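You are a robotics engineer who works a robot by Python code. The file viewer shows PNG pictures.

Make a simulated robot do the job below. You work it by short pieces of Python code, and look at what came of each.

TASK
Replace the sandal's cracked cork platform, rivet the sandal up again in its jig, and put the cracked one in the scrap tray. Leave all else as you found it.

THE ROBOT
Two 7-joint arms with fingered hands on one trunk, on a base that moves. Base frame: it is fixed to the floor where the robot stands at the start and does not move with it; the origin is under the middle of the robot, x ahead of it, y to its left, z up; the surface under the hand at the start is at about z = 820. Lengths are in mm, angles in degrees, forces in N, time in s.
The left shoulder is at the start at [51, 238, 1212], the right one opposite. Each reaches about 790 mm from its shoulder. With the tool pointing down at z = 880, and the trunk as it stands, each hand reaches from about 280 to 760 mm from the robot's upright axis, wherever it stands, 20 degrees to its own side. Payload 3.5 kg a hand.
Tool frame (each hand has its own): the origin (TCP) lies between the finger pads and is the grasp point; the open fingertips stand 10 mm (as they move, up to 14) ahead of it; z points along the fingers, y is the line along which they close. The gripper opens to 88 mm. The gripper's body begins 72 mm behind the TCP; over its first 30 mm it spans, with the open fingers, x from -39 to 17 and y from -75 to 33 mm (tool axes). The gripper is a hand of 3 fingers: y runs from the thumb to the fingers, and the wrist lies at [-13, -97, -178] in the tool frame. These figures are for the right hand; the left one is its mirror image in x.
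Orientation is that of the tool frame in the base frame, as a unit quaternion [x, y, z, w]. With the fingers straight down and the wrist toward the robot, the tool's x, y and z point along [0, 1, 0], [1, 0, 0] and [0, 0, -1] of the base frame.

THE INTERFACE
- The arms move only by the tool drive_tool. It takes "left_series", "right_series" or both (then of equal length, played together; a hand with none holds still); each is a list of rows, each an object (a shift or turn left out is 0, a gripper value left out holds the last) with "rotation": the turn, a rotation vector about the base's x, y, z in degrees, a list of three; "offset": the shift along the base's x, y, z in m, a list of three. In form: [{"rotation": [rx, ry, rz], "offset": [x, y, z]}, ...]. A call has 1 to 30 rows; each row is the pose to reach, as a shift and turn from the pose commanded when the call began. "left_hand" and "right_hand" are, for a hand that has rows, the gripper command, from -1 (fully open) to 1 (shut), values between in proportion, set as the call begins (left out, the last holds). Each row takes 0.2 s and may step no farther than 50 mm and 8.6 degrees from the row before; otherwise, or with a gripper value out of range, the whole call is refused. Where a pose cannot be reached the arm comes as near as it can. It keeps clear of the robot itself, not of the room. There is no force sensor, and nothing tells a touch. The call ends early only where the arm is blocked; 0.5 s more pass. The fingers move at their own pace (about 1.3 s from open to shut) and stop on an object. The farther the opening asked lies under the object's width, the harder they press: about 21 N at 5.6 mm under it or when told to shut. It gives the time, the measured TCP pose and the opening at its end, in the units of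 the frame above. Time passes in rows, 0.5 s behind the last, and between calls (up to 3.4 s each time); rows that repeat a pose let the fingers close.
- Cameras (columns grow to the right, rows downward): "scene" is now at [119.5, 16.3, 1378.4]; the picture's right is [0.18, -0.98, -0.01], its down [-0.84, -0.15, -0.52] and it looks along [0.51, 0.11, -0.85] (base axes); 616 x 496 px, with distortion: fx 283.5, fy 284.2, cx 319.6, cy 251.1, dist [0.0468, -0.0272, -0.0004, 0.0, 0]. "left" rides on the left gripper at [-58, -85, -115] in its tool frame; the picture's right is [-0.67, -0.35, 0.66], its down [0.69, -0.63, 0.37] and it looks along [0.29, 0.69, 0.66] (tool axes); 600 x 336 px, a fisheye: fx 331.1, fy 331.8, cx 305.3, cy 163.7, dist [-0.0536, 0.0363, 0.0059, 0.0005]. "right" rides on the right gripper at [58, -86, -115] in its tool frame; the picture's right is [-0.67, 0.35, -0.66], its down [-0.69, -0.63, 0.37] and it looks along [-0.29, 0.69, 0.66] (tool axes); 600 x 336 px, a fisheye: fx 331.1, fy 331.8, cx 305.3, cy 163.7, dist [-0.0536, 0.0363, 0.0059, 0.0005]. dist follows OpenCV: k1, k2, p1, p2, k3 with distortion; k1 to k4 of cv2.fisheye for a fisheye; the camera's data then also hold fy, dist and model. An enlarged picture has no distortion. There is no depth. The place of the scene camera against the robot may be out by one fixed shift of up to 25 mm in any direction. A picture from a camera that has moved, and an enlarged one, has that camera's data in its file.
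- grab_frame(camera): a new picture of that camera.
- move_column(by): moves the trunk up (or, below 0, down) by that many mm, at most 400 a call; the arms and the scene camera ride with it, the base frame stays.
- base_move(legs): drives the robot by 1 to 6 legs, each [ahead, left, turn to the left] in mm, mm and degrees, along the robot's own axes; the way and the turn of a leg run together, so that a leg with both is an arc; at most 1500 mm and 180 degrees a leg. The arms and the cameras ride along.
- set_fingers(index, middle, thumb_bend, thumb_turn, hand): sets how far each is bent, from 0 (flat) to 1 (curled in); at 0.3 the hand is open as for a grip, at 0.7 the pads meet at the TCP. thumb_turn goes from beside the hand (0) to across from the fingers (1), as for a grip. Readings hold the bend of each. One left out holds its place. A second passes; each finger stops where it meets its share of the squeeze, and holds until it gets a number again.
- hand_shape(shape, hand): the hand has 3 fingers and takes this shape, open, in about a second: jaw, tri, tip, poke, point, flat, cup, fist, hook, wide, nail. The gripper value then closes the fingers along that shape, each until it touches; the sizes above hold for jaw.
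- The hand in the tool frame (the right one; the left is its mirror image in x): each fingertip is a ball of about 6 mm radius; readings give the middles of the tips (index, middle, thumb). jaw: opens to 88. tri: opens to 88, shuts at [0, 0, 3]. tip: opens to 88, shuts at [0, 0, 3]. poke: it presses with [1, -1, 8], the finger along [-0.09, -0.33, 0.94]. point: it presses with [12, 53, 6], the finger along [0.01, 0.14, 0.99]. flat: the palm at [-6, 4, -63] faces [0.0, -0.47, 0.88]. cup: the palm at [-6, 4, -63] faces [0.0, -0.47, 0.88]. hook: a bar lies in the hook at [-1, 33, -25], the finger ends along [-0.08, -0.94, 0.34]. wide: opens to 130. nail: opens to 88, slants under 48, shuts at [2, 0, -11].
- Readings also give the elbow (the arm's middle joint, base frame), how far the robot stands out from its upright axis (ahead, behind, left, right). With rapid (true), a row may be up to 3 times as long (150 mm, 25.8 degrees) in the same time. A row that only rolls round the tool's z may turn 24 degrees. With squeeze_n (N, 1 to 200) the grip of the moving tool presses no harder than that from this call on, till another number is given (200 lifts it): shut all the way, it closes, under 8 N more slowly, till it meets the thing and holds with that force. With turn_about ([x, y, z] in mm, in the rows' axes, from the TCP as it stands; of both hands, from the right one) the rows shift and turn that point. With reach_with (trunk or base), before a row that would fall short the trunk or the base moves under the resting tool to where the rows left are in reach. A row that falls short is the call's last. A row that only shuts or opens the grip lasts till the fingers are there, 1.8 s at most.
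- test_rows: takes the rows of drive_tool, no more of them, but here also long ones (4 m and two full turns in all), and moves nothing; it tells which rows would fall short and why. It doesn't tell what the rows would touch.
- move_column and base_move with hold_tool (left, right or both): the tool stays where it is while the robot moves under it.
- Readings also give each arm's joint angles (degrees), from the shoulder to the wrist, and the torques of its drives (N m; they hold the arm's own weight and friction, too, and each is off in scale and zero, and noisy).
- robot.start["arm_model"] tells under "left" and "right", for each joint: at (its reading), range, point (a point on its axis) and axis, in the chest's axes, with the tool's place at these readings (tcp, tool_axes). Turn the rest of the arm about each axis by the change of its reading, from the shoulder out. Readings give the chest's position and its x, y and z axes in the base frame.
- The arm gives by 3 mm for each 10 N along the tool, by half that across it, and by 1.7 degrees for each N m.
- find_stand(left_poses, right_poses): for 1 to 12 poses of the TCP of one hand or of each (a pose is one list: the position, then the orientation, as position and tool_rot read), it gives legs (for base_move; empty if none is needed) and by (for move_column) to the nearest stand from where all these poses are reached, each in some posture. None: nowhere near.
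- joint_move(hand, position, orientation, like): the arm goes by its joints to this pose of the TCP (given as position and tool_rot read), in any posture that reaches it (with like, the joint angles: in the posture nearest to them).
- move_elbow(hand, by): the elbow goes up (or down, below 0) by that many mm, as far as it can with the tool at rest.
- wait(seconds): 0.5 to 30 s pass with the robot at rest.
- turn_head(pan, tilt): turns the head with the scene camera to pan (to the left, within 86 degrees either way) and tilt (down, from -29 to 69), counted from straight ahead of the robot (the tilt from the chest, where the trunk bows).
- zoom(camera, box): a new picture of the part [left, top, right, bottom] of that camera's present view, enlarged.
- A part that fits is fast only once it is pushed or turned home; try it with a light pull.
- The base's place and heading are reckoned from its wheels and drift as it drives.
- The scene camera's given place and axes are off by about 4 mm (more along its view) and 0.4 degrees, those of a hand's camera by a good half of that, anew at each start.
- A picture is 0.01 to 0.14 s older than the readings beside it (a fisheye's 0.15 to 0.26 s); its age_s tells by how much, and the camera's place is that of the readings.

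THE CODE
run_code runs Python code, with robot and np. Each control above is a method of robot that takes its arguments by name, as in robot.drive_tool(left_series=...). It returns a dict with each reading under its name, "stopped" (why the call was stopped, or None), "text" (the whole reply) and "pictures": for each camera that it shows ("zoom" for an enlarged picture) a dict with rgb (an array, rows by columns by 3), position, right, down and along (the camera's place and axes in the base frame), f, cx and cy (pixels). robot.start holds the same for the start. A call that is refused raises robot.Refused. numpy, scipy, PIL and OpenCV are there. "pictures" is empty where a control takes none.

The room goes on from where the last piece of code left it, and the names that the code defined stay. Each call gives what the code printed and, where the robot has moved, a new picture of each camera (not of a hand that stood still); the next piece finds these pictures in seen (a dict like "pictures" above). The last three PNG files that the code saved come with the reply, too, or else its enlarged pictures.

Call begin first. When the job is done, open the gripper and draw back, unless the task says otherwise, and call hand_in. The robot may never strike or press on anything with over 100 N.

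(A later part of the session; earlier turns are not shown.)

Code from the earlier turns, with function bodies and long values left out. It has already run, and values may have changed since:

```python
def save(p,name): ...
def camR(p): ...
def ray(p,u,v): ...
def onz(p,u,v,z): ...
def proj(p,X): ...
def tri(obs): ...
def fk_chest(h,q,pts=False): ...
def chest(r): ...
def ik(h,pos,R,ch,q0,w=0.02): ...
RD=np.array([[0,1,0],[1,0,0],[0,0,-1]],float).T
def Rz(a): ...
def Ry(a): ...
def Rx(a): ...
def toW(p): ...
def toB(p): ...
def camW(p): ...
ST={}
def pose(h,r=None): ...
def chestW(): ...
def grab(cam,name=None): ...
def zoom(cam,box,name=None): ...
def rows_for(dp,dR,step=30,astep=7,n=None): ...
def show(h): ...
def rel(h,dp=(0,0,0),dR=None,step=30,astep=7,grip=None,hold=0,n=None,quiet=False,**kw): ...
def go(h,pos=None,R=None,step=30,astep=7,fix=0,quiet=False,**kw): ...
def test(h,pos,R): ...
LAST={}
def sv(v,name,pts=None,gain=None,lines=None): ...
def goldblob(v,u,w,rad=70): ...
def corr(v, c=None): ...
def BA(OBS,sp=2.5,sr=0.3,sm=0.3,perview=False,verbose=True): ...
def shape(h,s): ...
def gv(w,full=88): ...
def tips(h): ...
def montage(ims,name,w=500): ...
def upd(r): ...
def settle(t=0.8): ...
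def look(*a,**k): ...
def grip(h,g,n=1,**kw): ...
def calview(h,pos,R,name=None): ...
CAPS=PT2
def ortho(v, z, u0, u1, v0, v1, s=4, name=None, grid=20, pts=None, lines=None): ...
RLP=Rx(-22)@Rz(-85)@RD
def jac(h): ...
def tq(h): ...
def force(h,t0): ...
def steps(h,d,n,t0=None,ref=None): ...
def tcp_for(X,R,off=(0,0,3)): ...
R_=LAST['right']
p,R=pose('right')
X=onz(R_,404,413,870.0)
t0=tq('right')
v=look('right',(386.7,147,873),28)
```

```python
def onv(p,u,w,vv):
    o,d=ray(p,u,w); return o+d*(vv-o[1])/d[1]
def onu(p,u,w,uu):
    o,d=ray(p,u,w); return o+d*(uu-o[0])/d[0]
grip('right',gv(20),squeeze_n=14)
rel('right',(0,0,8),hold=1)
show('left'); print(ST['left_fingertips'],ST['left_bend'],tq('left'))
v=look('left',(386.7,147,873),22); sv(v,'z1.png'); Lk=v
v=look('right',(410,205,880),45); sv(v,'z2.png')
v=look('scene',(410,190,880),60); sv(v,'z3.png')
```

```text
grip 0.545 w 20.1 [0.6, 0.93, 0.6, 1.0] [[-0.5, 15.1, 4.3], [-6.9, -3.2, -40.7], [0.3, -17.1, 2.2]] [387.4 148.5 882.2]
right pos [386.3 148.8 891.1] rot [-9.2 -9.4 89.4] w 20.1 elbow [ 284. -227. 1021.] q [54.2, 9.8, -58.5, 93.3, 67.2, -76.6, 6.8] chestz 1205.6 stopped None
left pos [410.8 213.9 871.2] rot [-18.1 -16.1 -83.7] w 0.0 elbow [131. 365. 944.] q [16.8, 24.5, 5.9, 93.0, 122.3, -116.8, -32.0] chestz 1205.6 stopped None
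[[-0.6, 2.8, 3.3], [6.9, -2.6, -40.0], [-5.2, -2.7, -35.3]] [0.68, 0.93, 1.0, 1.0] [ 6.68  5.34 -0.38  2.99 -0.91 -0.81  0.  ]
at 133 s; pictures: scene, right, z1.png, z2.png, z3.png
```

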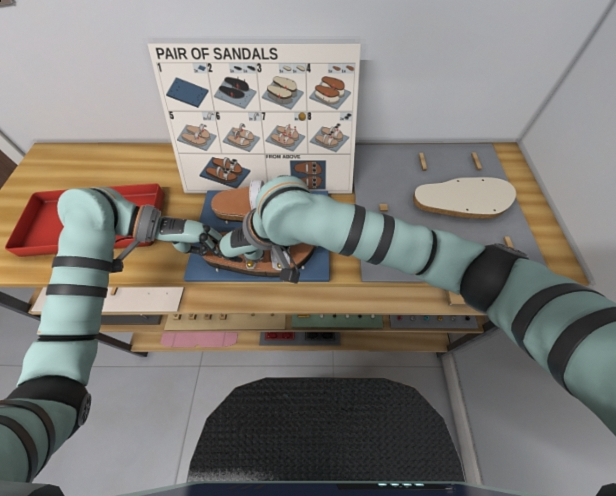

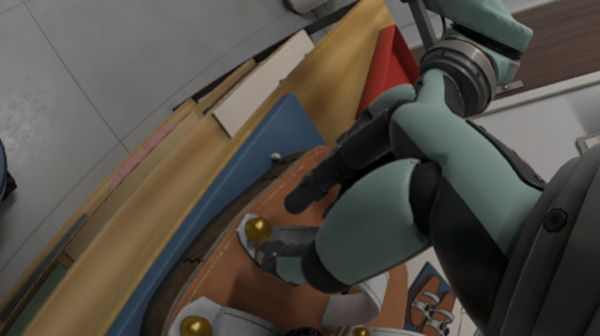

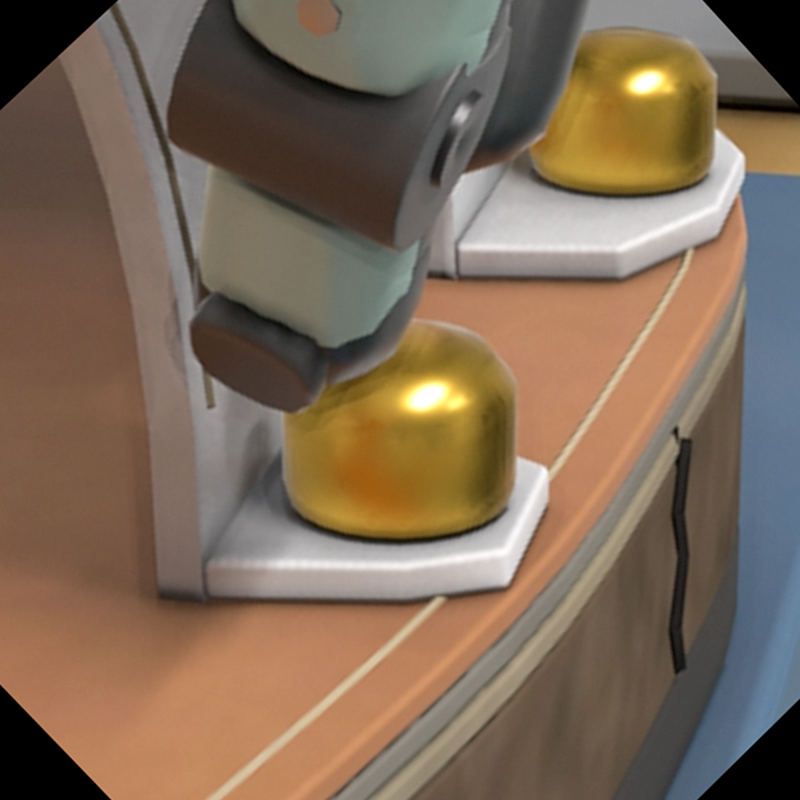

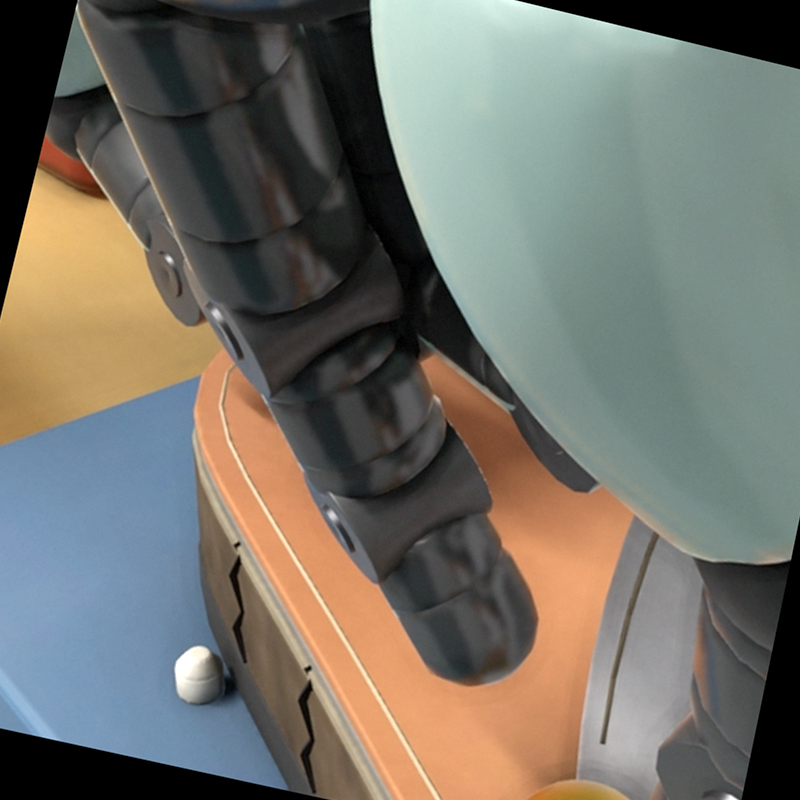

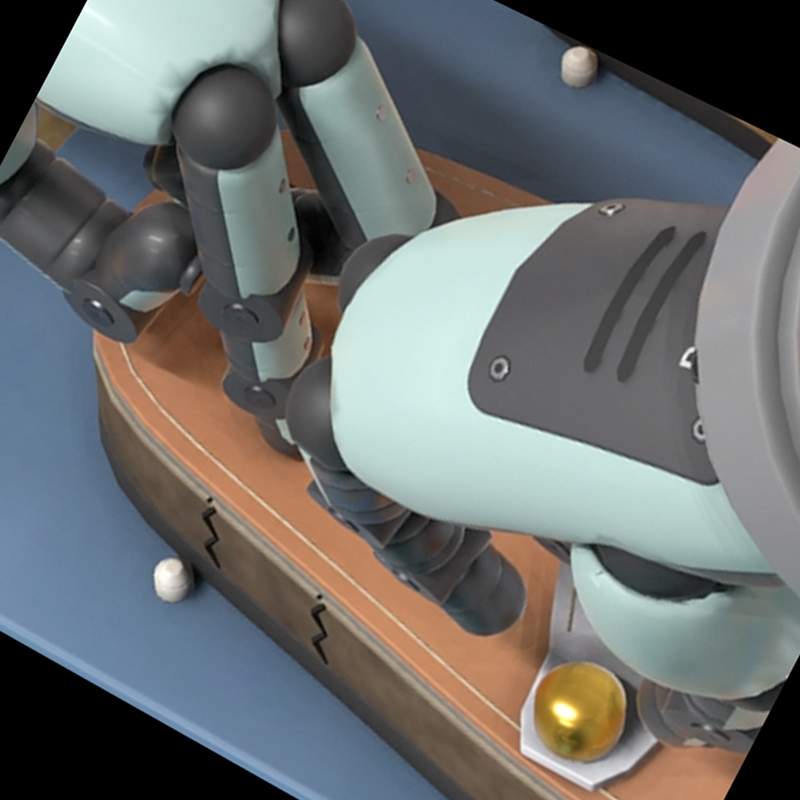

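```python
def capoff(h,zc,name=None,X=None,half=28):
    p,R=pose(h); mid=p+R@[0,0,3.85]
    v=look(h,[mid[0],mid[1],zc] if X is None else X,half)
    p,R=pose(h); mid=p+R@[0,0,3.85]
    g=goldblob(v,400,400,300); X=onz(v,g[0],g[1],zc)
    sc=np.linalg.norm(X-v['position'])/v['f']
    if name: sv(v,name,pts=[X,mid])
    print('cap px',np.round(g,1),'dia',round(g[2]*sc,1),'cap',X,'cap-mid',(X-mid).round(2))
    return X-mid
rel('right',(0,-1,-10),step=5,hold=1)
capoff('right',870,'z1.png')
steps('right',(0,0,-1),9)
v=look('left',(386.7,147,873),22); sv(v,'z2.png')
capoff('right',870,'z3.png')
```

```text
right pos [385.4 146.3 878.3] rot [-9.2 -9.4 89.3] w 20.1 elbow [ 279. -226. 1012.] q [53.1, 9.7, -59.1, 92.4, 66.0, -75.0, 5.6] chestz 1205.6 stopped None
cap px [409.8 396.4 185.9] dia 13.0 cap [386.92 146.02 870.  ] cap-mid [ 0.65 -0.29 -4.73]
0 pos [386.7 147.  877.7] lag [1.2 0.7 0.2] F [-0.1 -0.3  0.1] w 20.1 tips [-0.5, 15.1, 4.3] [0.3, -17.1, 2.2] dT [-0.26 -0.5   0.1   0.01 -0.02  0.01  0.  ]
1 pos [386.5 146.8 877.2] lag [1.  0.5 0.7] F [-0.2 -0.1 -0. ] w 20.1 tips [-0.5, 15.1, 4.3] [0.3, -17.1, 2.2] dT [ 0.08  0.35  0.21 -0.21  0.01  0.04 -0.06]
2 pos [386.1 146.3 876.7] lag [0.6 0.  1.2] F [-0.1 -0.2  0.2] w 20.1 tips [-0.5, 15.1, 4.3] [0.3, -17.1, 2.2] dT [-0.22  0.18  0.07 -0.08 -0.01  0.02 -0.01]
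3 pos [386.2 146.3 875.9] lag [ 0.8 -0.   1.4] F [0.1 0.1 0.8] w 20.1 tips [-0.5, 15.1, 4.3] [0.3, -17.1, 2.2] dT [-0.57  0.23 -0.41  0.07 -0.02 -0.07  0.04]
4 pos [386.1 145.9 875.6] lag [ 0.6 -0.4  2.1] F [-0.3 -0.7  3.2] w 23.4 tips [1.2, 15.2, 3.2] [0.0, -16.3, 2.1] dT [-0.36  0.1  -0.94 -0.95  0.   -0.17  0.01]
5 pos [387.3 146.4 874. ] lag [1.8 0.1 1.5] F [-0.  -0.1  2. ] w 18.9 tips [1.3, 11.1, 1.3] [-0.4, -11.4, 0.9] dT [-0.68  0.13 -0.78 -0.31 -0.03 -0.17  0.04]
6 pos [386.4 147.5 875.6] lag [0.9 1.2 4.1] F [-0.2 -1.3  7.1] w 20.1 tips [-0.4, 15.1, 2.7] [0.8, -17.1, 1.4] dT [-1.37  0.81 -2.3  -1.82  0.07 -0.38 -0.07]
7 pos [386.3 147.6 875.9] lag [0.8 1.3 5.4] F [-0.8 -2.   9.5] w 19.5 tips [0.0, 15.9, 3.9] [-0.6, -16.8, 2.9] dT [-1.95  1.33 -3.02 -2.3  -0.04 -0.49 -0.08]
8 pos [386.1 147.7 875.8] lag [0.6 1.4 6.3] F [-1.4 -4.1 16.1] w 19.2 tips [0.4, 16.6, 3.7] [-0.6, -16.8, 2.9] dT [-3.26  1.41 -5.16 -3.64 -0.07 -0.73  0.  ]
cap px [416.9 396.  187.6] dia 13.2 cap [387.4  147.44 870.  ] cap-mid [ 1.14 -0.58 -1.33]
at 141 s; pictures: scene, right, z1.png, z2.png, z3.png
```

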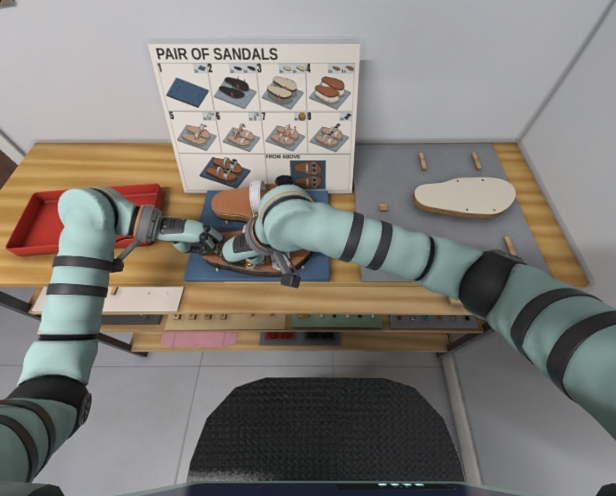

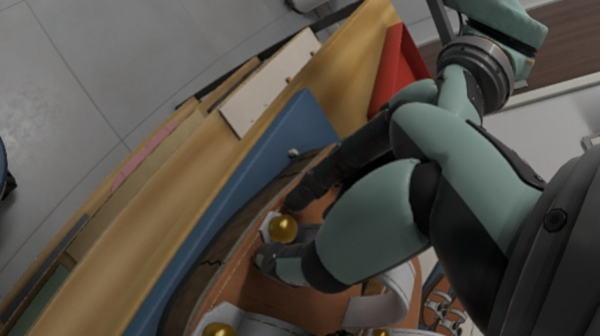

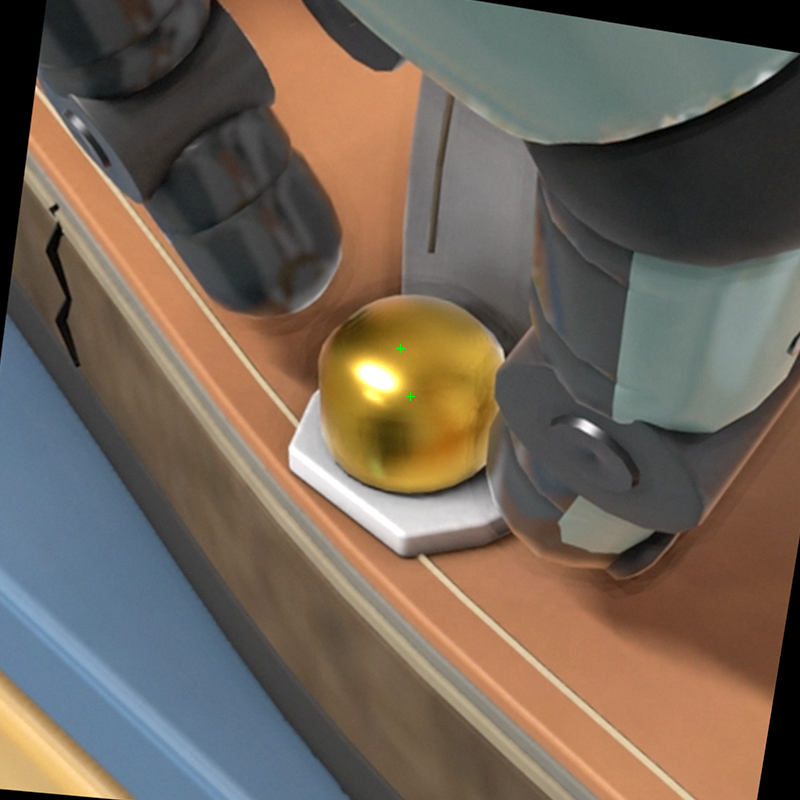

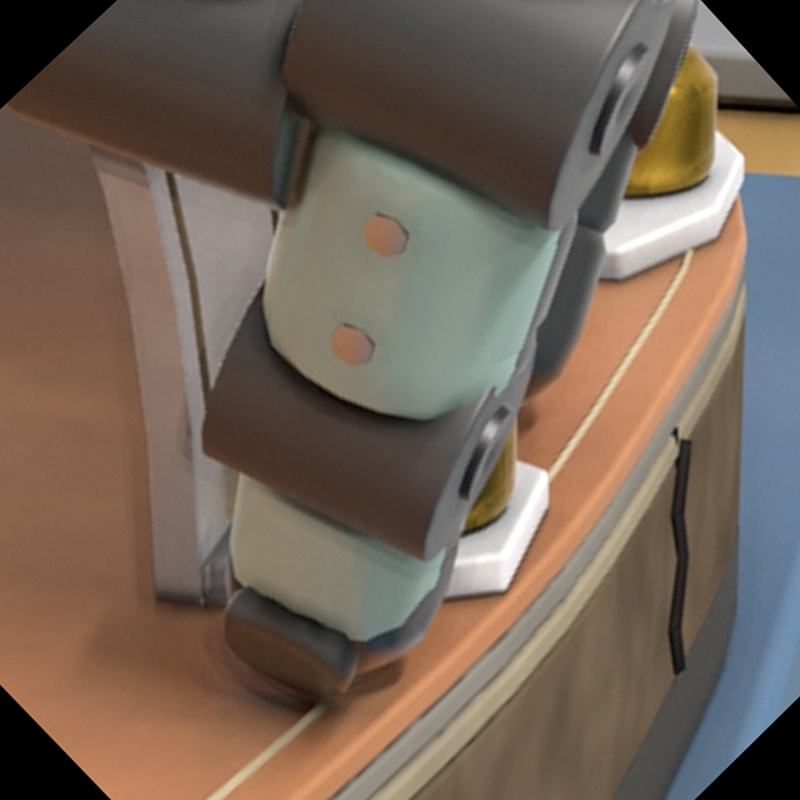

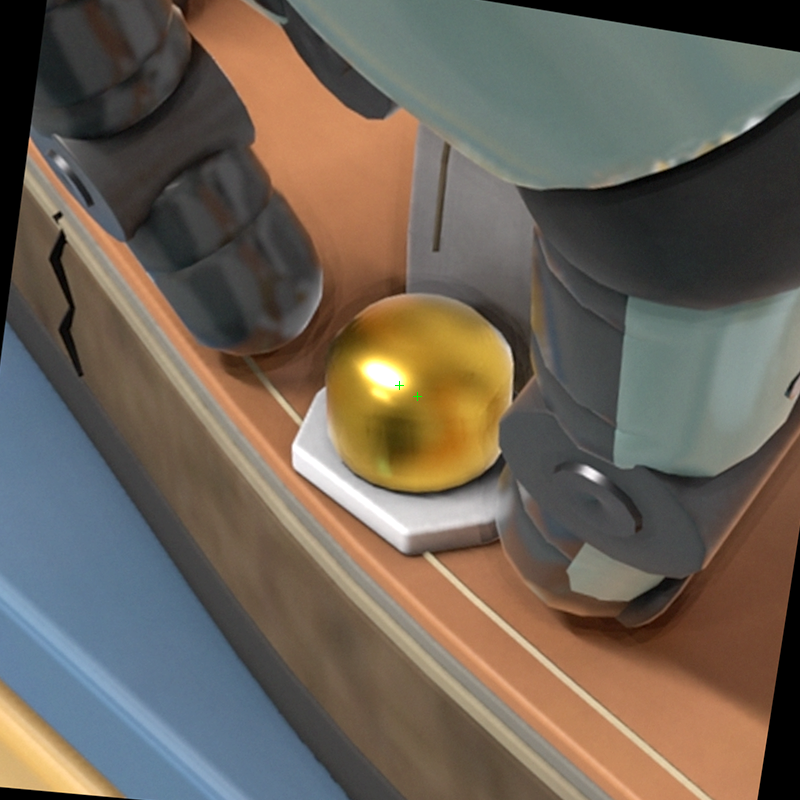

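```python
def avgpos(h): return pose(h)[0]
rel('right',(0,0,7),hold=1); rel('right',(0,0,4),hold=1)
for i in range(4):
    t0=tq('right')
    grip('right',1,squeeze_n=3); print('   F',force('right',t0).round(1))
    v=look('right',(386.7,147,871),20,f'a{i}.png'); v=look('left',(386.7,147,871),18,f'b{i}.png')
    grip('right',gv(20),squeeze_n=10)
    if i<3: rel('right',(0,0,-1.3),hold=1,quiet=True)
montage([f'a{i}.png' for i in range(4)],'z1.png',480); montage([f'b{i}.png' for i in range(4)],'z2.png',480)
```

```text
right pos [385.4 146.  877.6] rot [-9.2 -9.4 89.4] w 21.2 elbow [ 279. -225. 1016.] q [53.0, 9.9, -59.3, 92.6, 65.9, -74.9, 5.6] chestz 1205.7 stopped None
right pos [385.9 147.4 882.1] rot [-9.2 -9.4 89.4] w 20.1 elbow [ 281. -225. 1015.] q [53.4, 9.8, -59.1, 92.8, 66.3, -75.4, 6.0] chestz 1205.8 stopped None
grip 1 w 2.5 [0.67, 0.97, 0.68, 1.0] [[0.5, 7.3, 3.9], [-7.7, -2.7, -43.6], [0.6, -8.2, 1.6]] [386.  147.2 882.9]
   F [-0.7  0.9  4.1]
grip 0.545 w 23.5 [0.6, 0.93, 0.59, 1.0] [[0.3, 16.5, 3.1], [-7.4, -4.1, -40.4], [0.3, -15.6, 2.4]] [387.  145.8 881.9]
grip 1 w 8.2 [0.66, 0.96, 0.66, 1.0] [[1.6, 8.7, 2.8], [-6.7, -3.6, -43.4], [-0.8, -9.3, 2.2]] [386.1 147.6 880.6]
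   F [-0.3  1.1  1.5]
grip 0.545 w 22.2 [0.6, 0.93, 0.6, 1.0] [[-0.5, 15.8, 3.4], [-6.4, -3.2, -40.2], [0.0, -16.5, 1.8]] [386.  147.8 881.1]
grip 1 w 9.3 [0.65, 0.96, 0.66, 1.0] [[1.3, 9.4, 3.4], [-6.9, -3.1, -43.7], [0.2, -10.7, 2.0]] [385.7 146.5 879.7]
   F [-0.2  0.   2.2]
grip 0.545 w 18.5 [0.6, 0.93, 0.61, 1.0] [[0.8, 15.3, 3.9], [-6.8, -3.2, -39.5], [-1.4, -16.1, 1.8]] [385.8 146.2 879.2]
grip 1 w 8.7 [0.64, 0.97, 0.65, 1.0] [[1.1, 10.8, 3.6], [-6.4, -2.7, -44.0], [0.5, -11.1, 2.4]] [386.  146.4 877.3]
   F [-0.4  1.4  0.9]
grip 0.545 w 20.6 [0.61, 0.93, 0.61, 1.0] [[-0.1, 16.1, 2.7], [-7.1, -3.0, -39.4], [-0.2, -15.8, 2.4]] [386.1 145.9 877.1]
at 164 s; pictures: scene, b3.png, z1.png, z2.png
```

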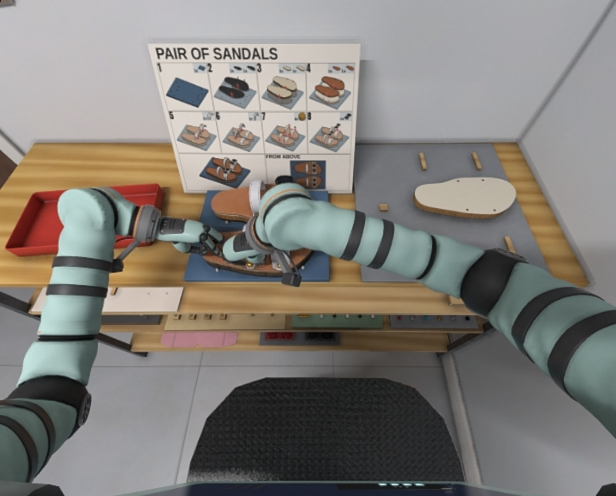

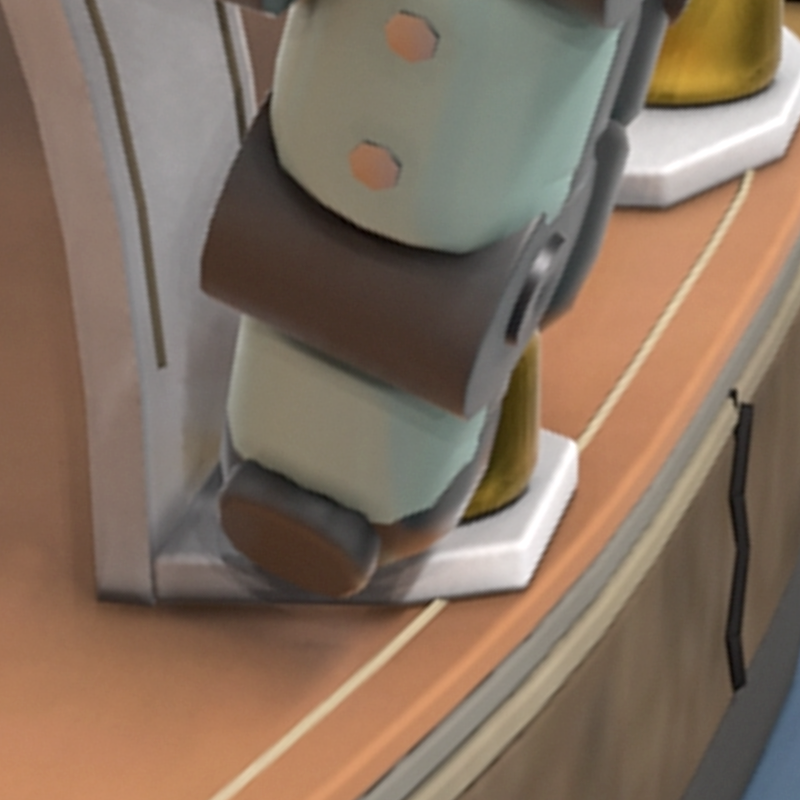

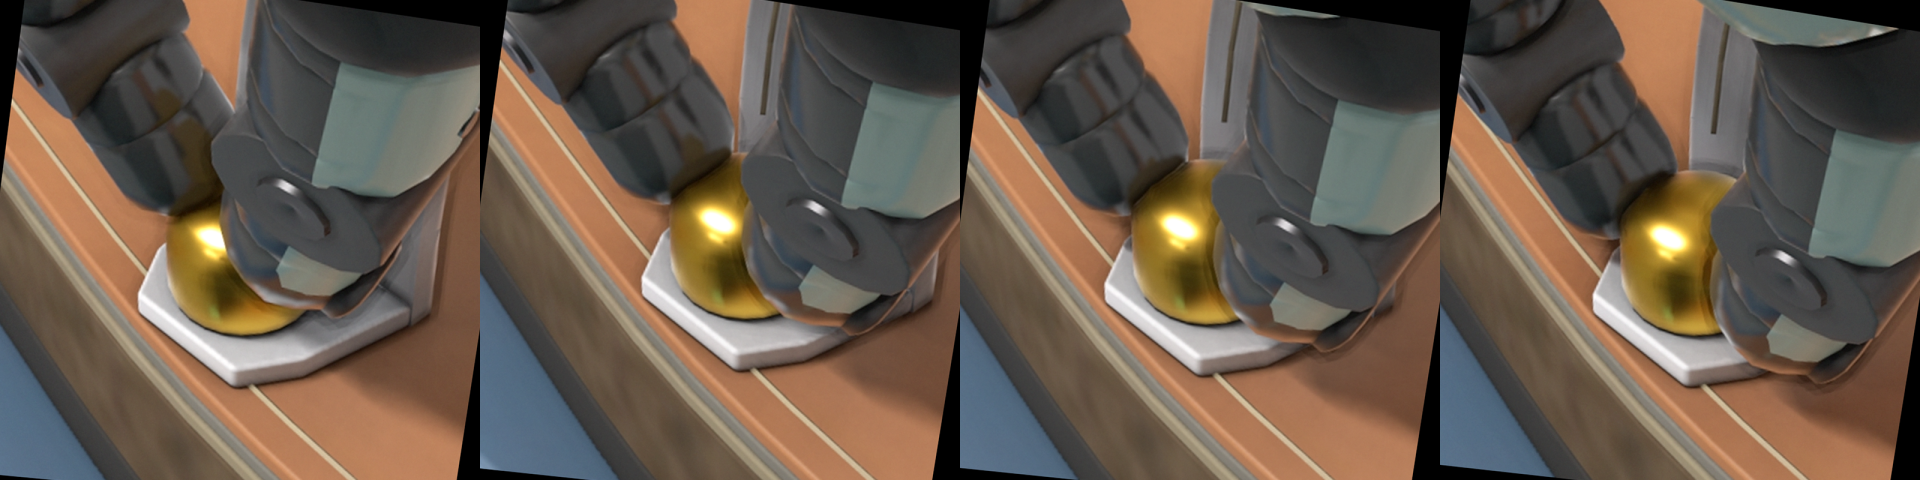

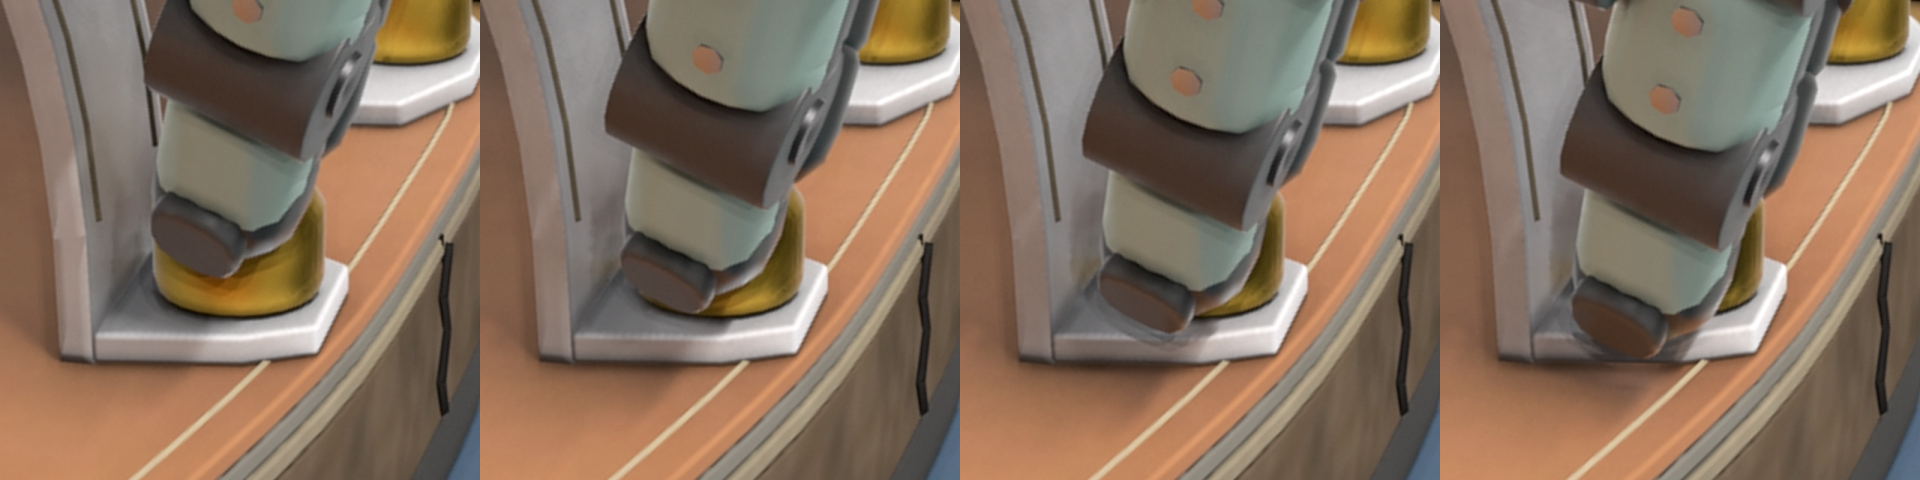

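```python
t0=tq('right')
grip('right',1,squeeze_n=7); grip('right',1,squeeze_n=200); print('   F',force('right',t0).round(1))
look('right',(386.7,147,871),20,'a0.png'); look('left',(386.7,147,871),18,'b0.png')
p0=pose('right')[0]
for i in range(6):
    rel('right',(0,0,2),quiet=True); p=pose('right')[0]; F=force('right',t0)
    print(i,p.round(1),(p-p0-[0,0,2*(i+1)]).round(1),F.round(1),ST['right_gripper_width'],ST['right_fingertips'])
    if p[2]-p0[2]>4: break
look('right',(386.7,147,875),20,'a1.png'); look('left',(386.7,147,875),18,'b1.png')
montage(['a0.png','b0.png'],'z1.png',600); montage(['a1.png','b1.png'],'z2.png',600)
```

```text
grip 1 w 8.4 [0.66, 1.0, 0.66, 1.0] [[1.0, 10.7, 2.2], [-7.2, -1.3, -48.6], [0.3, -10.3, 1.8]] [385.5 146.1 879.9]
grip 1 w 10.4 [0.66, 0.96, 0.65, 1.0] [[1.4, 9.8, 3.0], [-8.4, -2.9, -43.6], [0.3, -10.3, 1.8]] [385.5 146.2 879.8]
   F [-0.8  1.   2.6]
0 [387.2 146.8 879.9] [ 1.7  0.6 -1.9] [-0.6  1.6  0.3] 10.8 [[1.4, 9.8, 3.0], [-8.4, -2.9, -43.6], [1.5, -9.0, 1.8]]
1 [386.3 147.4 881.3] [ 0.7  1.1 -2.5] [0.1 1.6 1. ] 10.0 [[0.8, 7.7, 3.4], [-8.4, -2.9, -43.6], [1.3, -7.7, 1.1]]
2 [386.8 147.4 883.8] [ 1.2  1.2 -2. ] [0.3 1.1 2.1] 7.0 [[2.2, 5.4, 1.1], [-8.4, -2.9, -43.6], [0.8, -4.8, 1.1]]
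3 [386.4 146.  884.9] [ 0.9 -0.2 -2.9] [-0.2  0.3 -0. ] 7.7 [[1.0, 4.8, 1.9], [-7.8, -2.8, -42.8], [0.5, -6.6, 1.0]]
at 172 s; pictures: scene, right, b1.png, z1.png, z2.png
```

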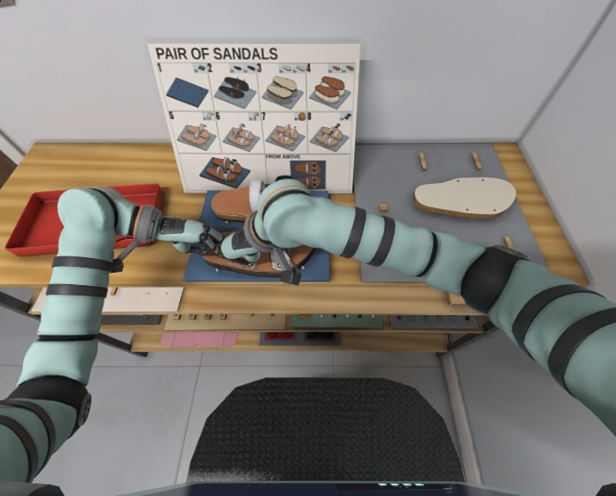

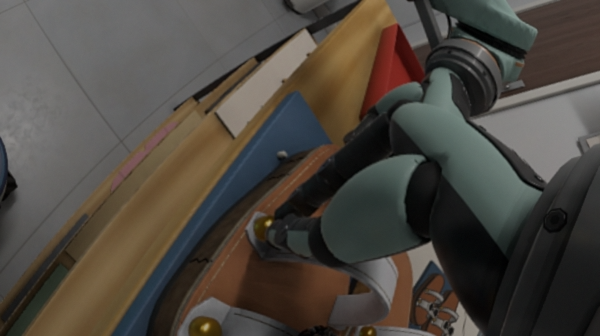

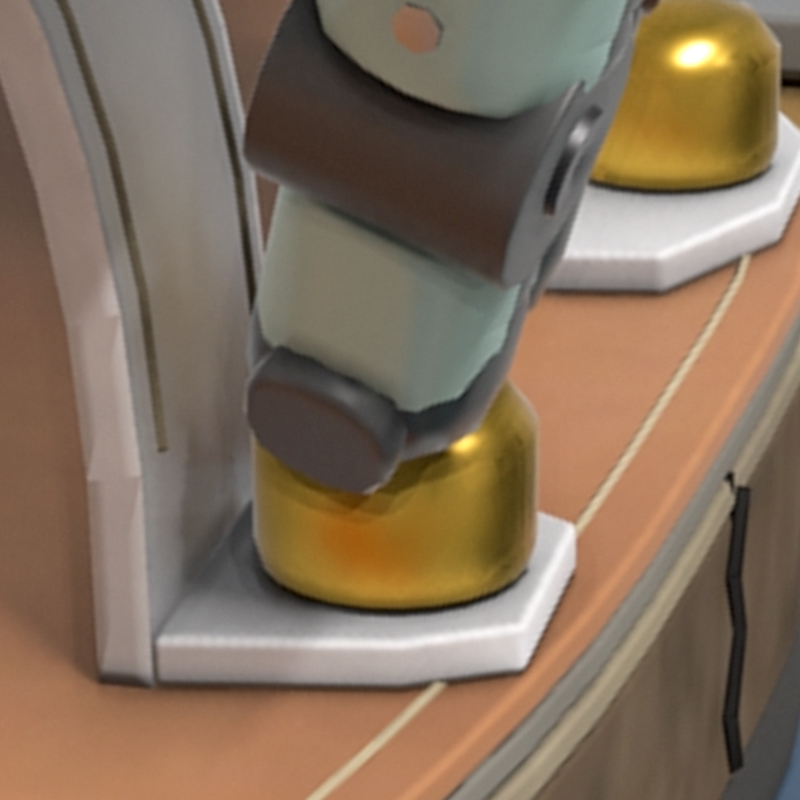

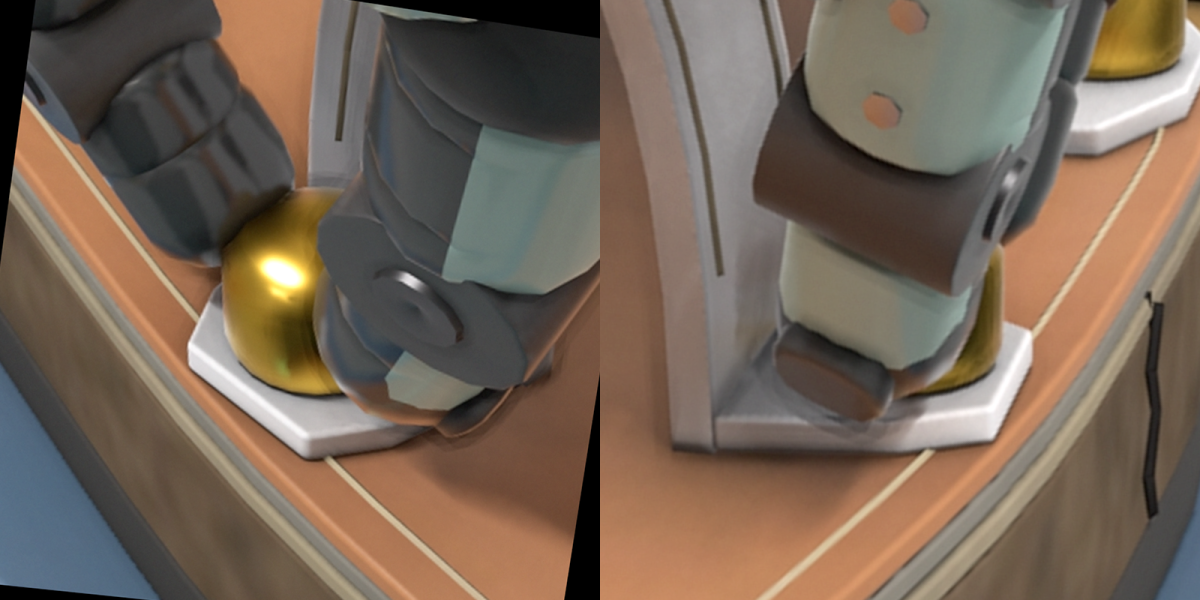

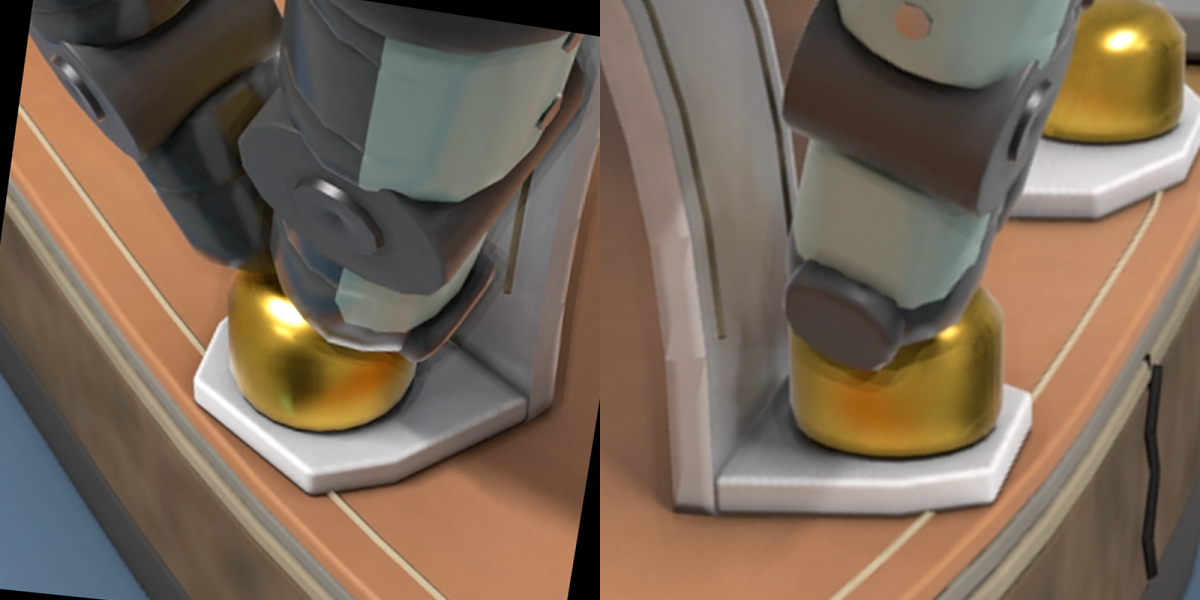

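```python
grip('right',gv(20),squeeze_n=200)
rel('right',(-3,0,55),step=15)
rel('left',(0,0,20),step=10)
go('left',(441,220,890),RLP)
RFAR=Ry(3)@Rz(90)@RD
go('right',(440,100,965),RFAR)
shape('right','nail'); grip('right',gv(20))
go('right',(475,147,935),RFAR,fix=1)
v=look('left',(475,147,910),60); sv(v,'z1.png',pts=tips('right'))
v=look('scene',(478,145,910),70); sv(v,'z2.png')
v=look('right',(475,147,915),55); sv(v,'z3.png',pts=tips('right'))
```

```text
grip 0.545 w 19.7 [0.6, 0.93, 0.6, 1.0] [[0.0, 16.1, 3.6], [-7.3, -2.5, -40.3], [0.1, -16.7, 2.3]] [386.3 146.1 884.9]
right pos [382.9 146.4 940.1] rot [-9.2 -9.4 89.4] w 19.7 elbow [ 302. -224. 1042.] q [59.3, 11.3, -56.6, 98.4, 72.9, -82.9, 13.7] chestz 1206.8 stopped None
left pos [410.4 213.9 886.2] rot [-17.9 -15.9 -83.7] w 0.0 elbow [134. 369. 951.] q [17.0, 26.3, 5.2, 95.9, 123.5, -116.2, -29.0] chestz 1206.1 stopped None
left pos [441.1 219.4 890.9] rot [-17.8 -16.5 -84. ] w 0.0 elbow [162. 372. 958.] q [22.4, 26.9, 5.0, 88.4, 123.9, -116.4, -31.8] chestz 1206.1 stopped None
right pos [441.   99.5 965.8] rot [ 2.3  2.2 90.2] w 19.7 elbow [ 327. -243. 1078.] q [65.1, 16.4, -48.6, 83.8, 100.3, -86.8, 2.0] chestz 1205.5 stopped None
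nail 78.2 [0.31, 0.93, 0.33, 0.98] [[0.6, 48.8, 2.2], [-7.3, -2.5, -40.3], [0.1, -49.9, 1.3]]
grip 0.545 w 19.5 [0.71, 0.93, 0.5, 1.0] [[2.5, 16.5, -10.3], [-7.3, -2.5, -40.3], [2.2, -16.1, -10.6]] [440.1 100.1 965.2]
right pos [474.4 146.9 935.3] rot [ 2.1  2.1 89.6] w 19.5 elbow [ 324. -183. 1085.] q [68.9, 5.6, -48.2, 63.1, 96.9, -81.6, -9.3] chestz 1205.5 stopped None
at 185 s; pictures: scene, right, left, z1.png, z2.png, z3.png
```

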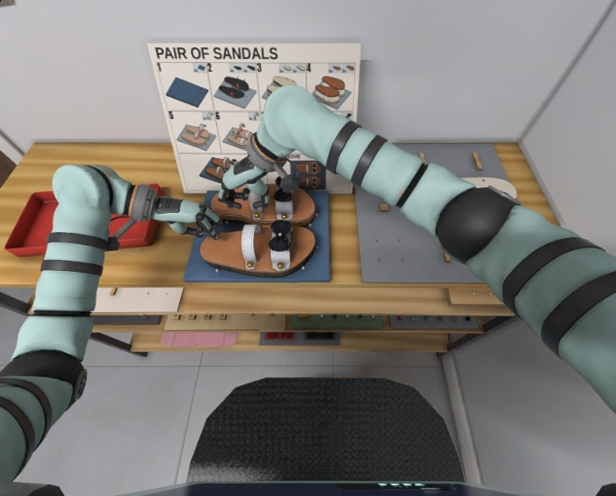

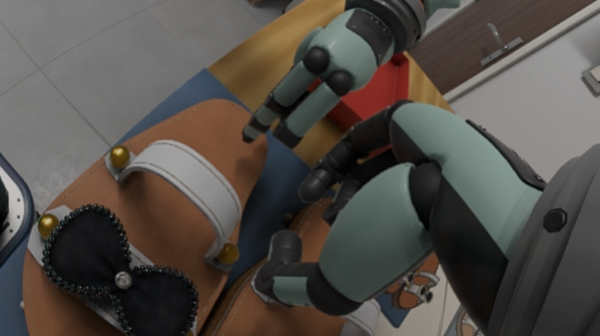

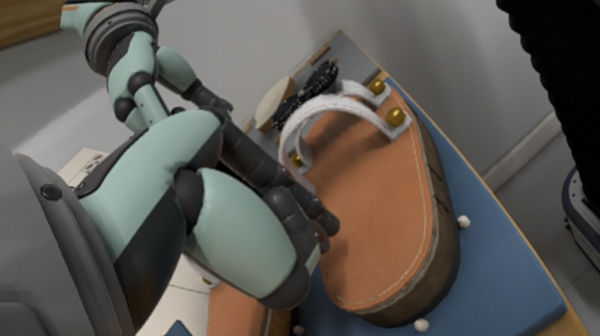

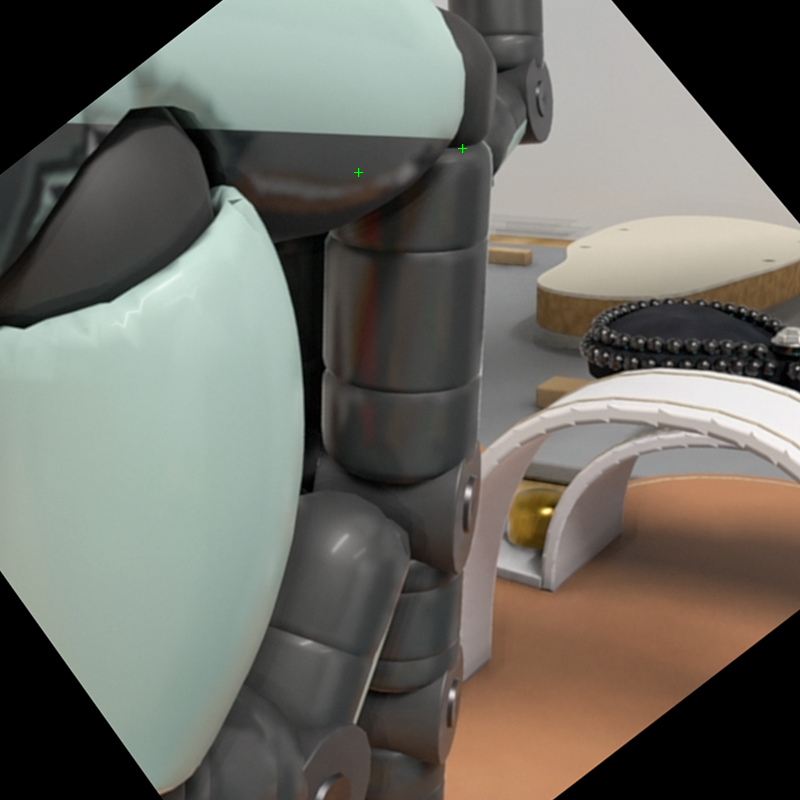

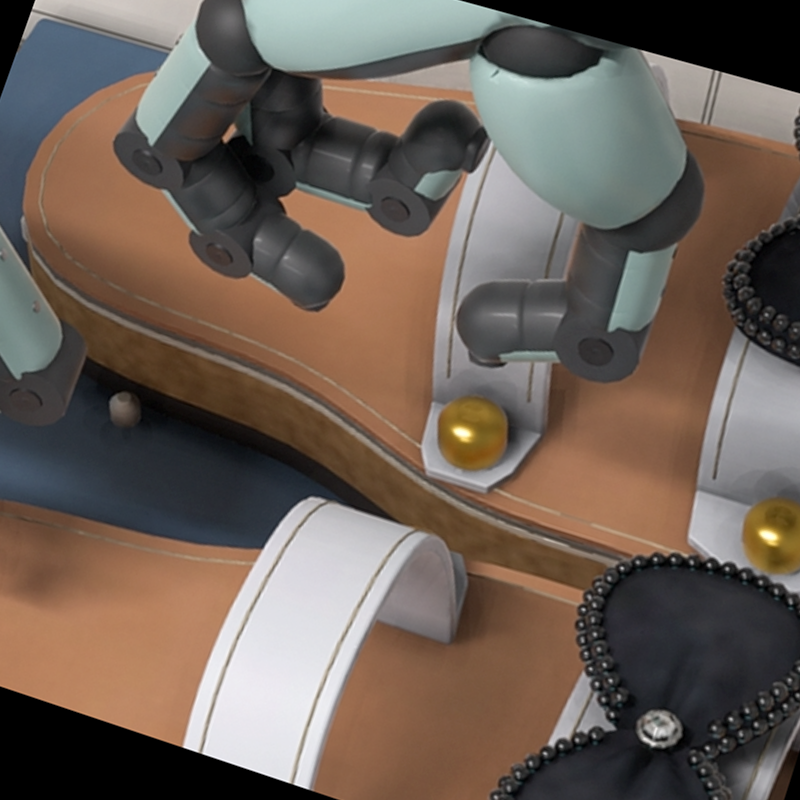

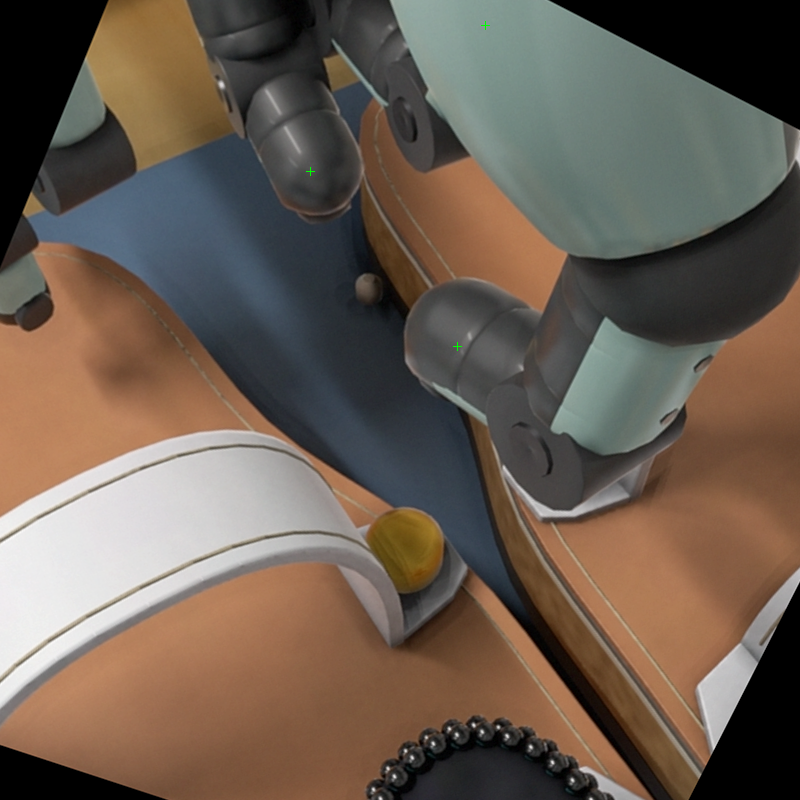

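```python
OFF={'tip':np.array([0.3,0,3.5]),'nail':np.array([2.3,0,-11.0])}
def mid(h):
    p,R=pose(h); o=OFF[ST[h+'_shape']].copy()
    if h=='left': o[0]*=-1
    return p+R@o
def capoff(h,zc,name=None,X=None,half=28):
    m=mid(h)
    v=look(h,[m[0],m[1],zc] if X is None else X,half)
    m=mid(h)
    g=goldblob(v,400,400,300); X=onz(v,g[0],g[1],zc)
    sc=np.linalg.norm(X-v['position'])/v['f']
    if name: sv(v,name,pts=np.r_[[X,m],tips(h)[[0,2]]])
    print('cap px',np.round(g,1),'dia',round(g[2]*sc,1),'cap',X,'cap-mid',(X-m).round(2))
    return X-m
def press_down(h,Ft,step=1.5,nmax=14,t0=None,verbose=True):
    t0=tq(h) if t0 is None else t0
    for i in range(nmax):
        r=rel(h,(0,0,-step),quiet=True,hold=1); F=force(h,t0)
        if verbose: print(' ',h,i,pose(h)[0].round(1),F.round(1))
        if F[2]>Ft or r['stopped']: break
    return t0
go('left',(441,220,879),RLP,step=6); rel('left',(0,0,-2),hold=1,quiet=True)
tL=press_down('left',6)
grip('right',gv(14.5))
go('right',tcp_for((475,146.9,893),RFAR,OFF['nail']),RFAR,step=12,fix=1)
capoff('right',870,'z1.png',half=35)
v=look('scene',(478,145,880),50); sv(v,'z2.png')
```

```text
left pos [441.5 221.  879.3] rot [-17.7 -16.2 -84.2] w 0.0 elbow [163. 360. 957.] q [22.2, 25.3, 5.8, 86.7, 122.6, -117.7, -33.2] chestz 1205.8 stopped None
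  left 0 [441.5 221.8 875.4] [ 0.3 -0.3 -0.3]
  left 1 [442.3 221.4 873.4] [ 0.6 -1.  -0.9]
  left 2 [441.7 221.4 871.1] [ 1.2 -1.3  0.7]
  left 3 [441.8 221.6 871. ] [ 2.4 -1.   3.6]
  left 4 [441.8 221.5 870.9] [ 3.3 -0.7  9.5]
grip 0.67 w 14.0 [0.72, 0.93, 0.5, 1.0] [[0.8, 13.5, -10.0], [-8.5, -2.8, -39.5], [2.3, -14.2, -12.2]] [474.  146.7 935.6]
right pos [475.  148.2 881.8] rot [ 2.1  2.2 90.2] w 14.0 elbow [ 309. -170. 1067.] q [65.4, 1.9, -48.7, 54.8, 93.7, -76.3, -19.0] chestz 1207.4 stopped None
cap px [431.3 400.  106. ] dia 9.3 cap [475.67 146.78 870.  ] cap-mid [  2.48  -1.41 -23.  ]
at 194 s; pictures: scene, right, left, z1.png, z2.png
```

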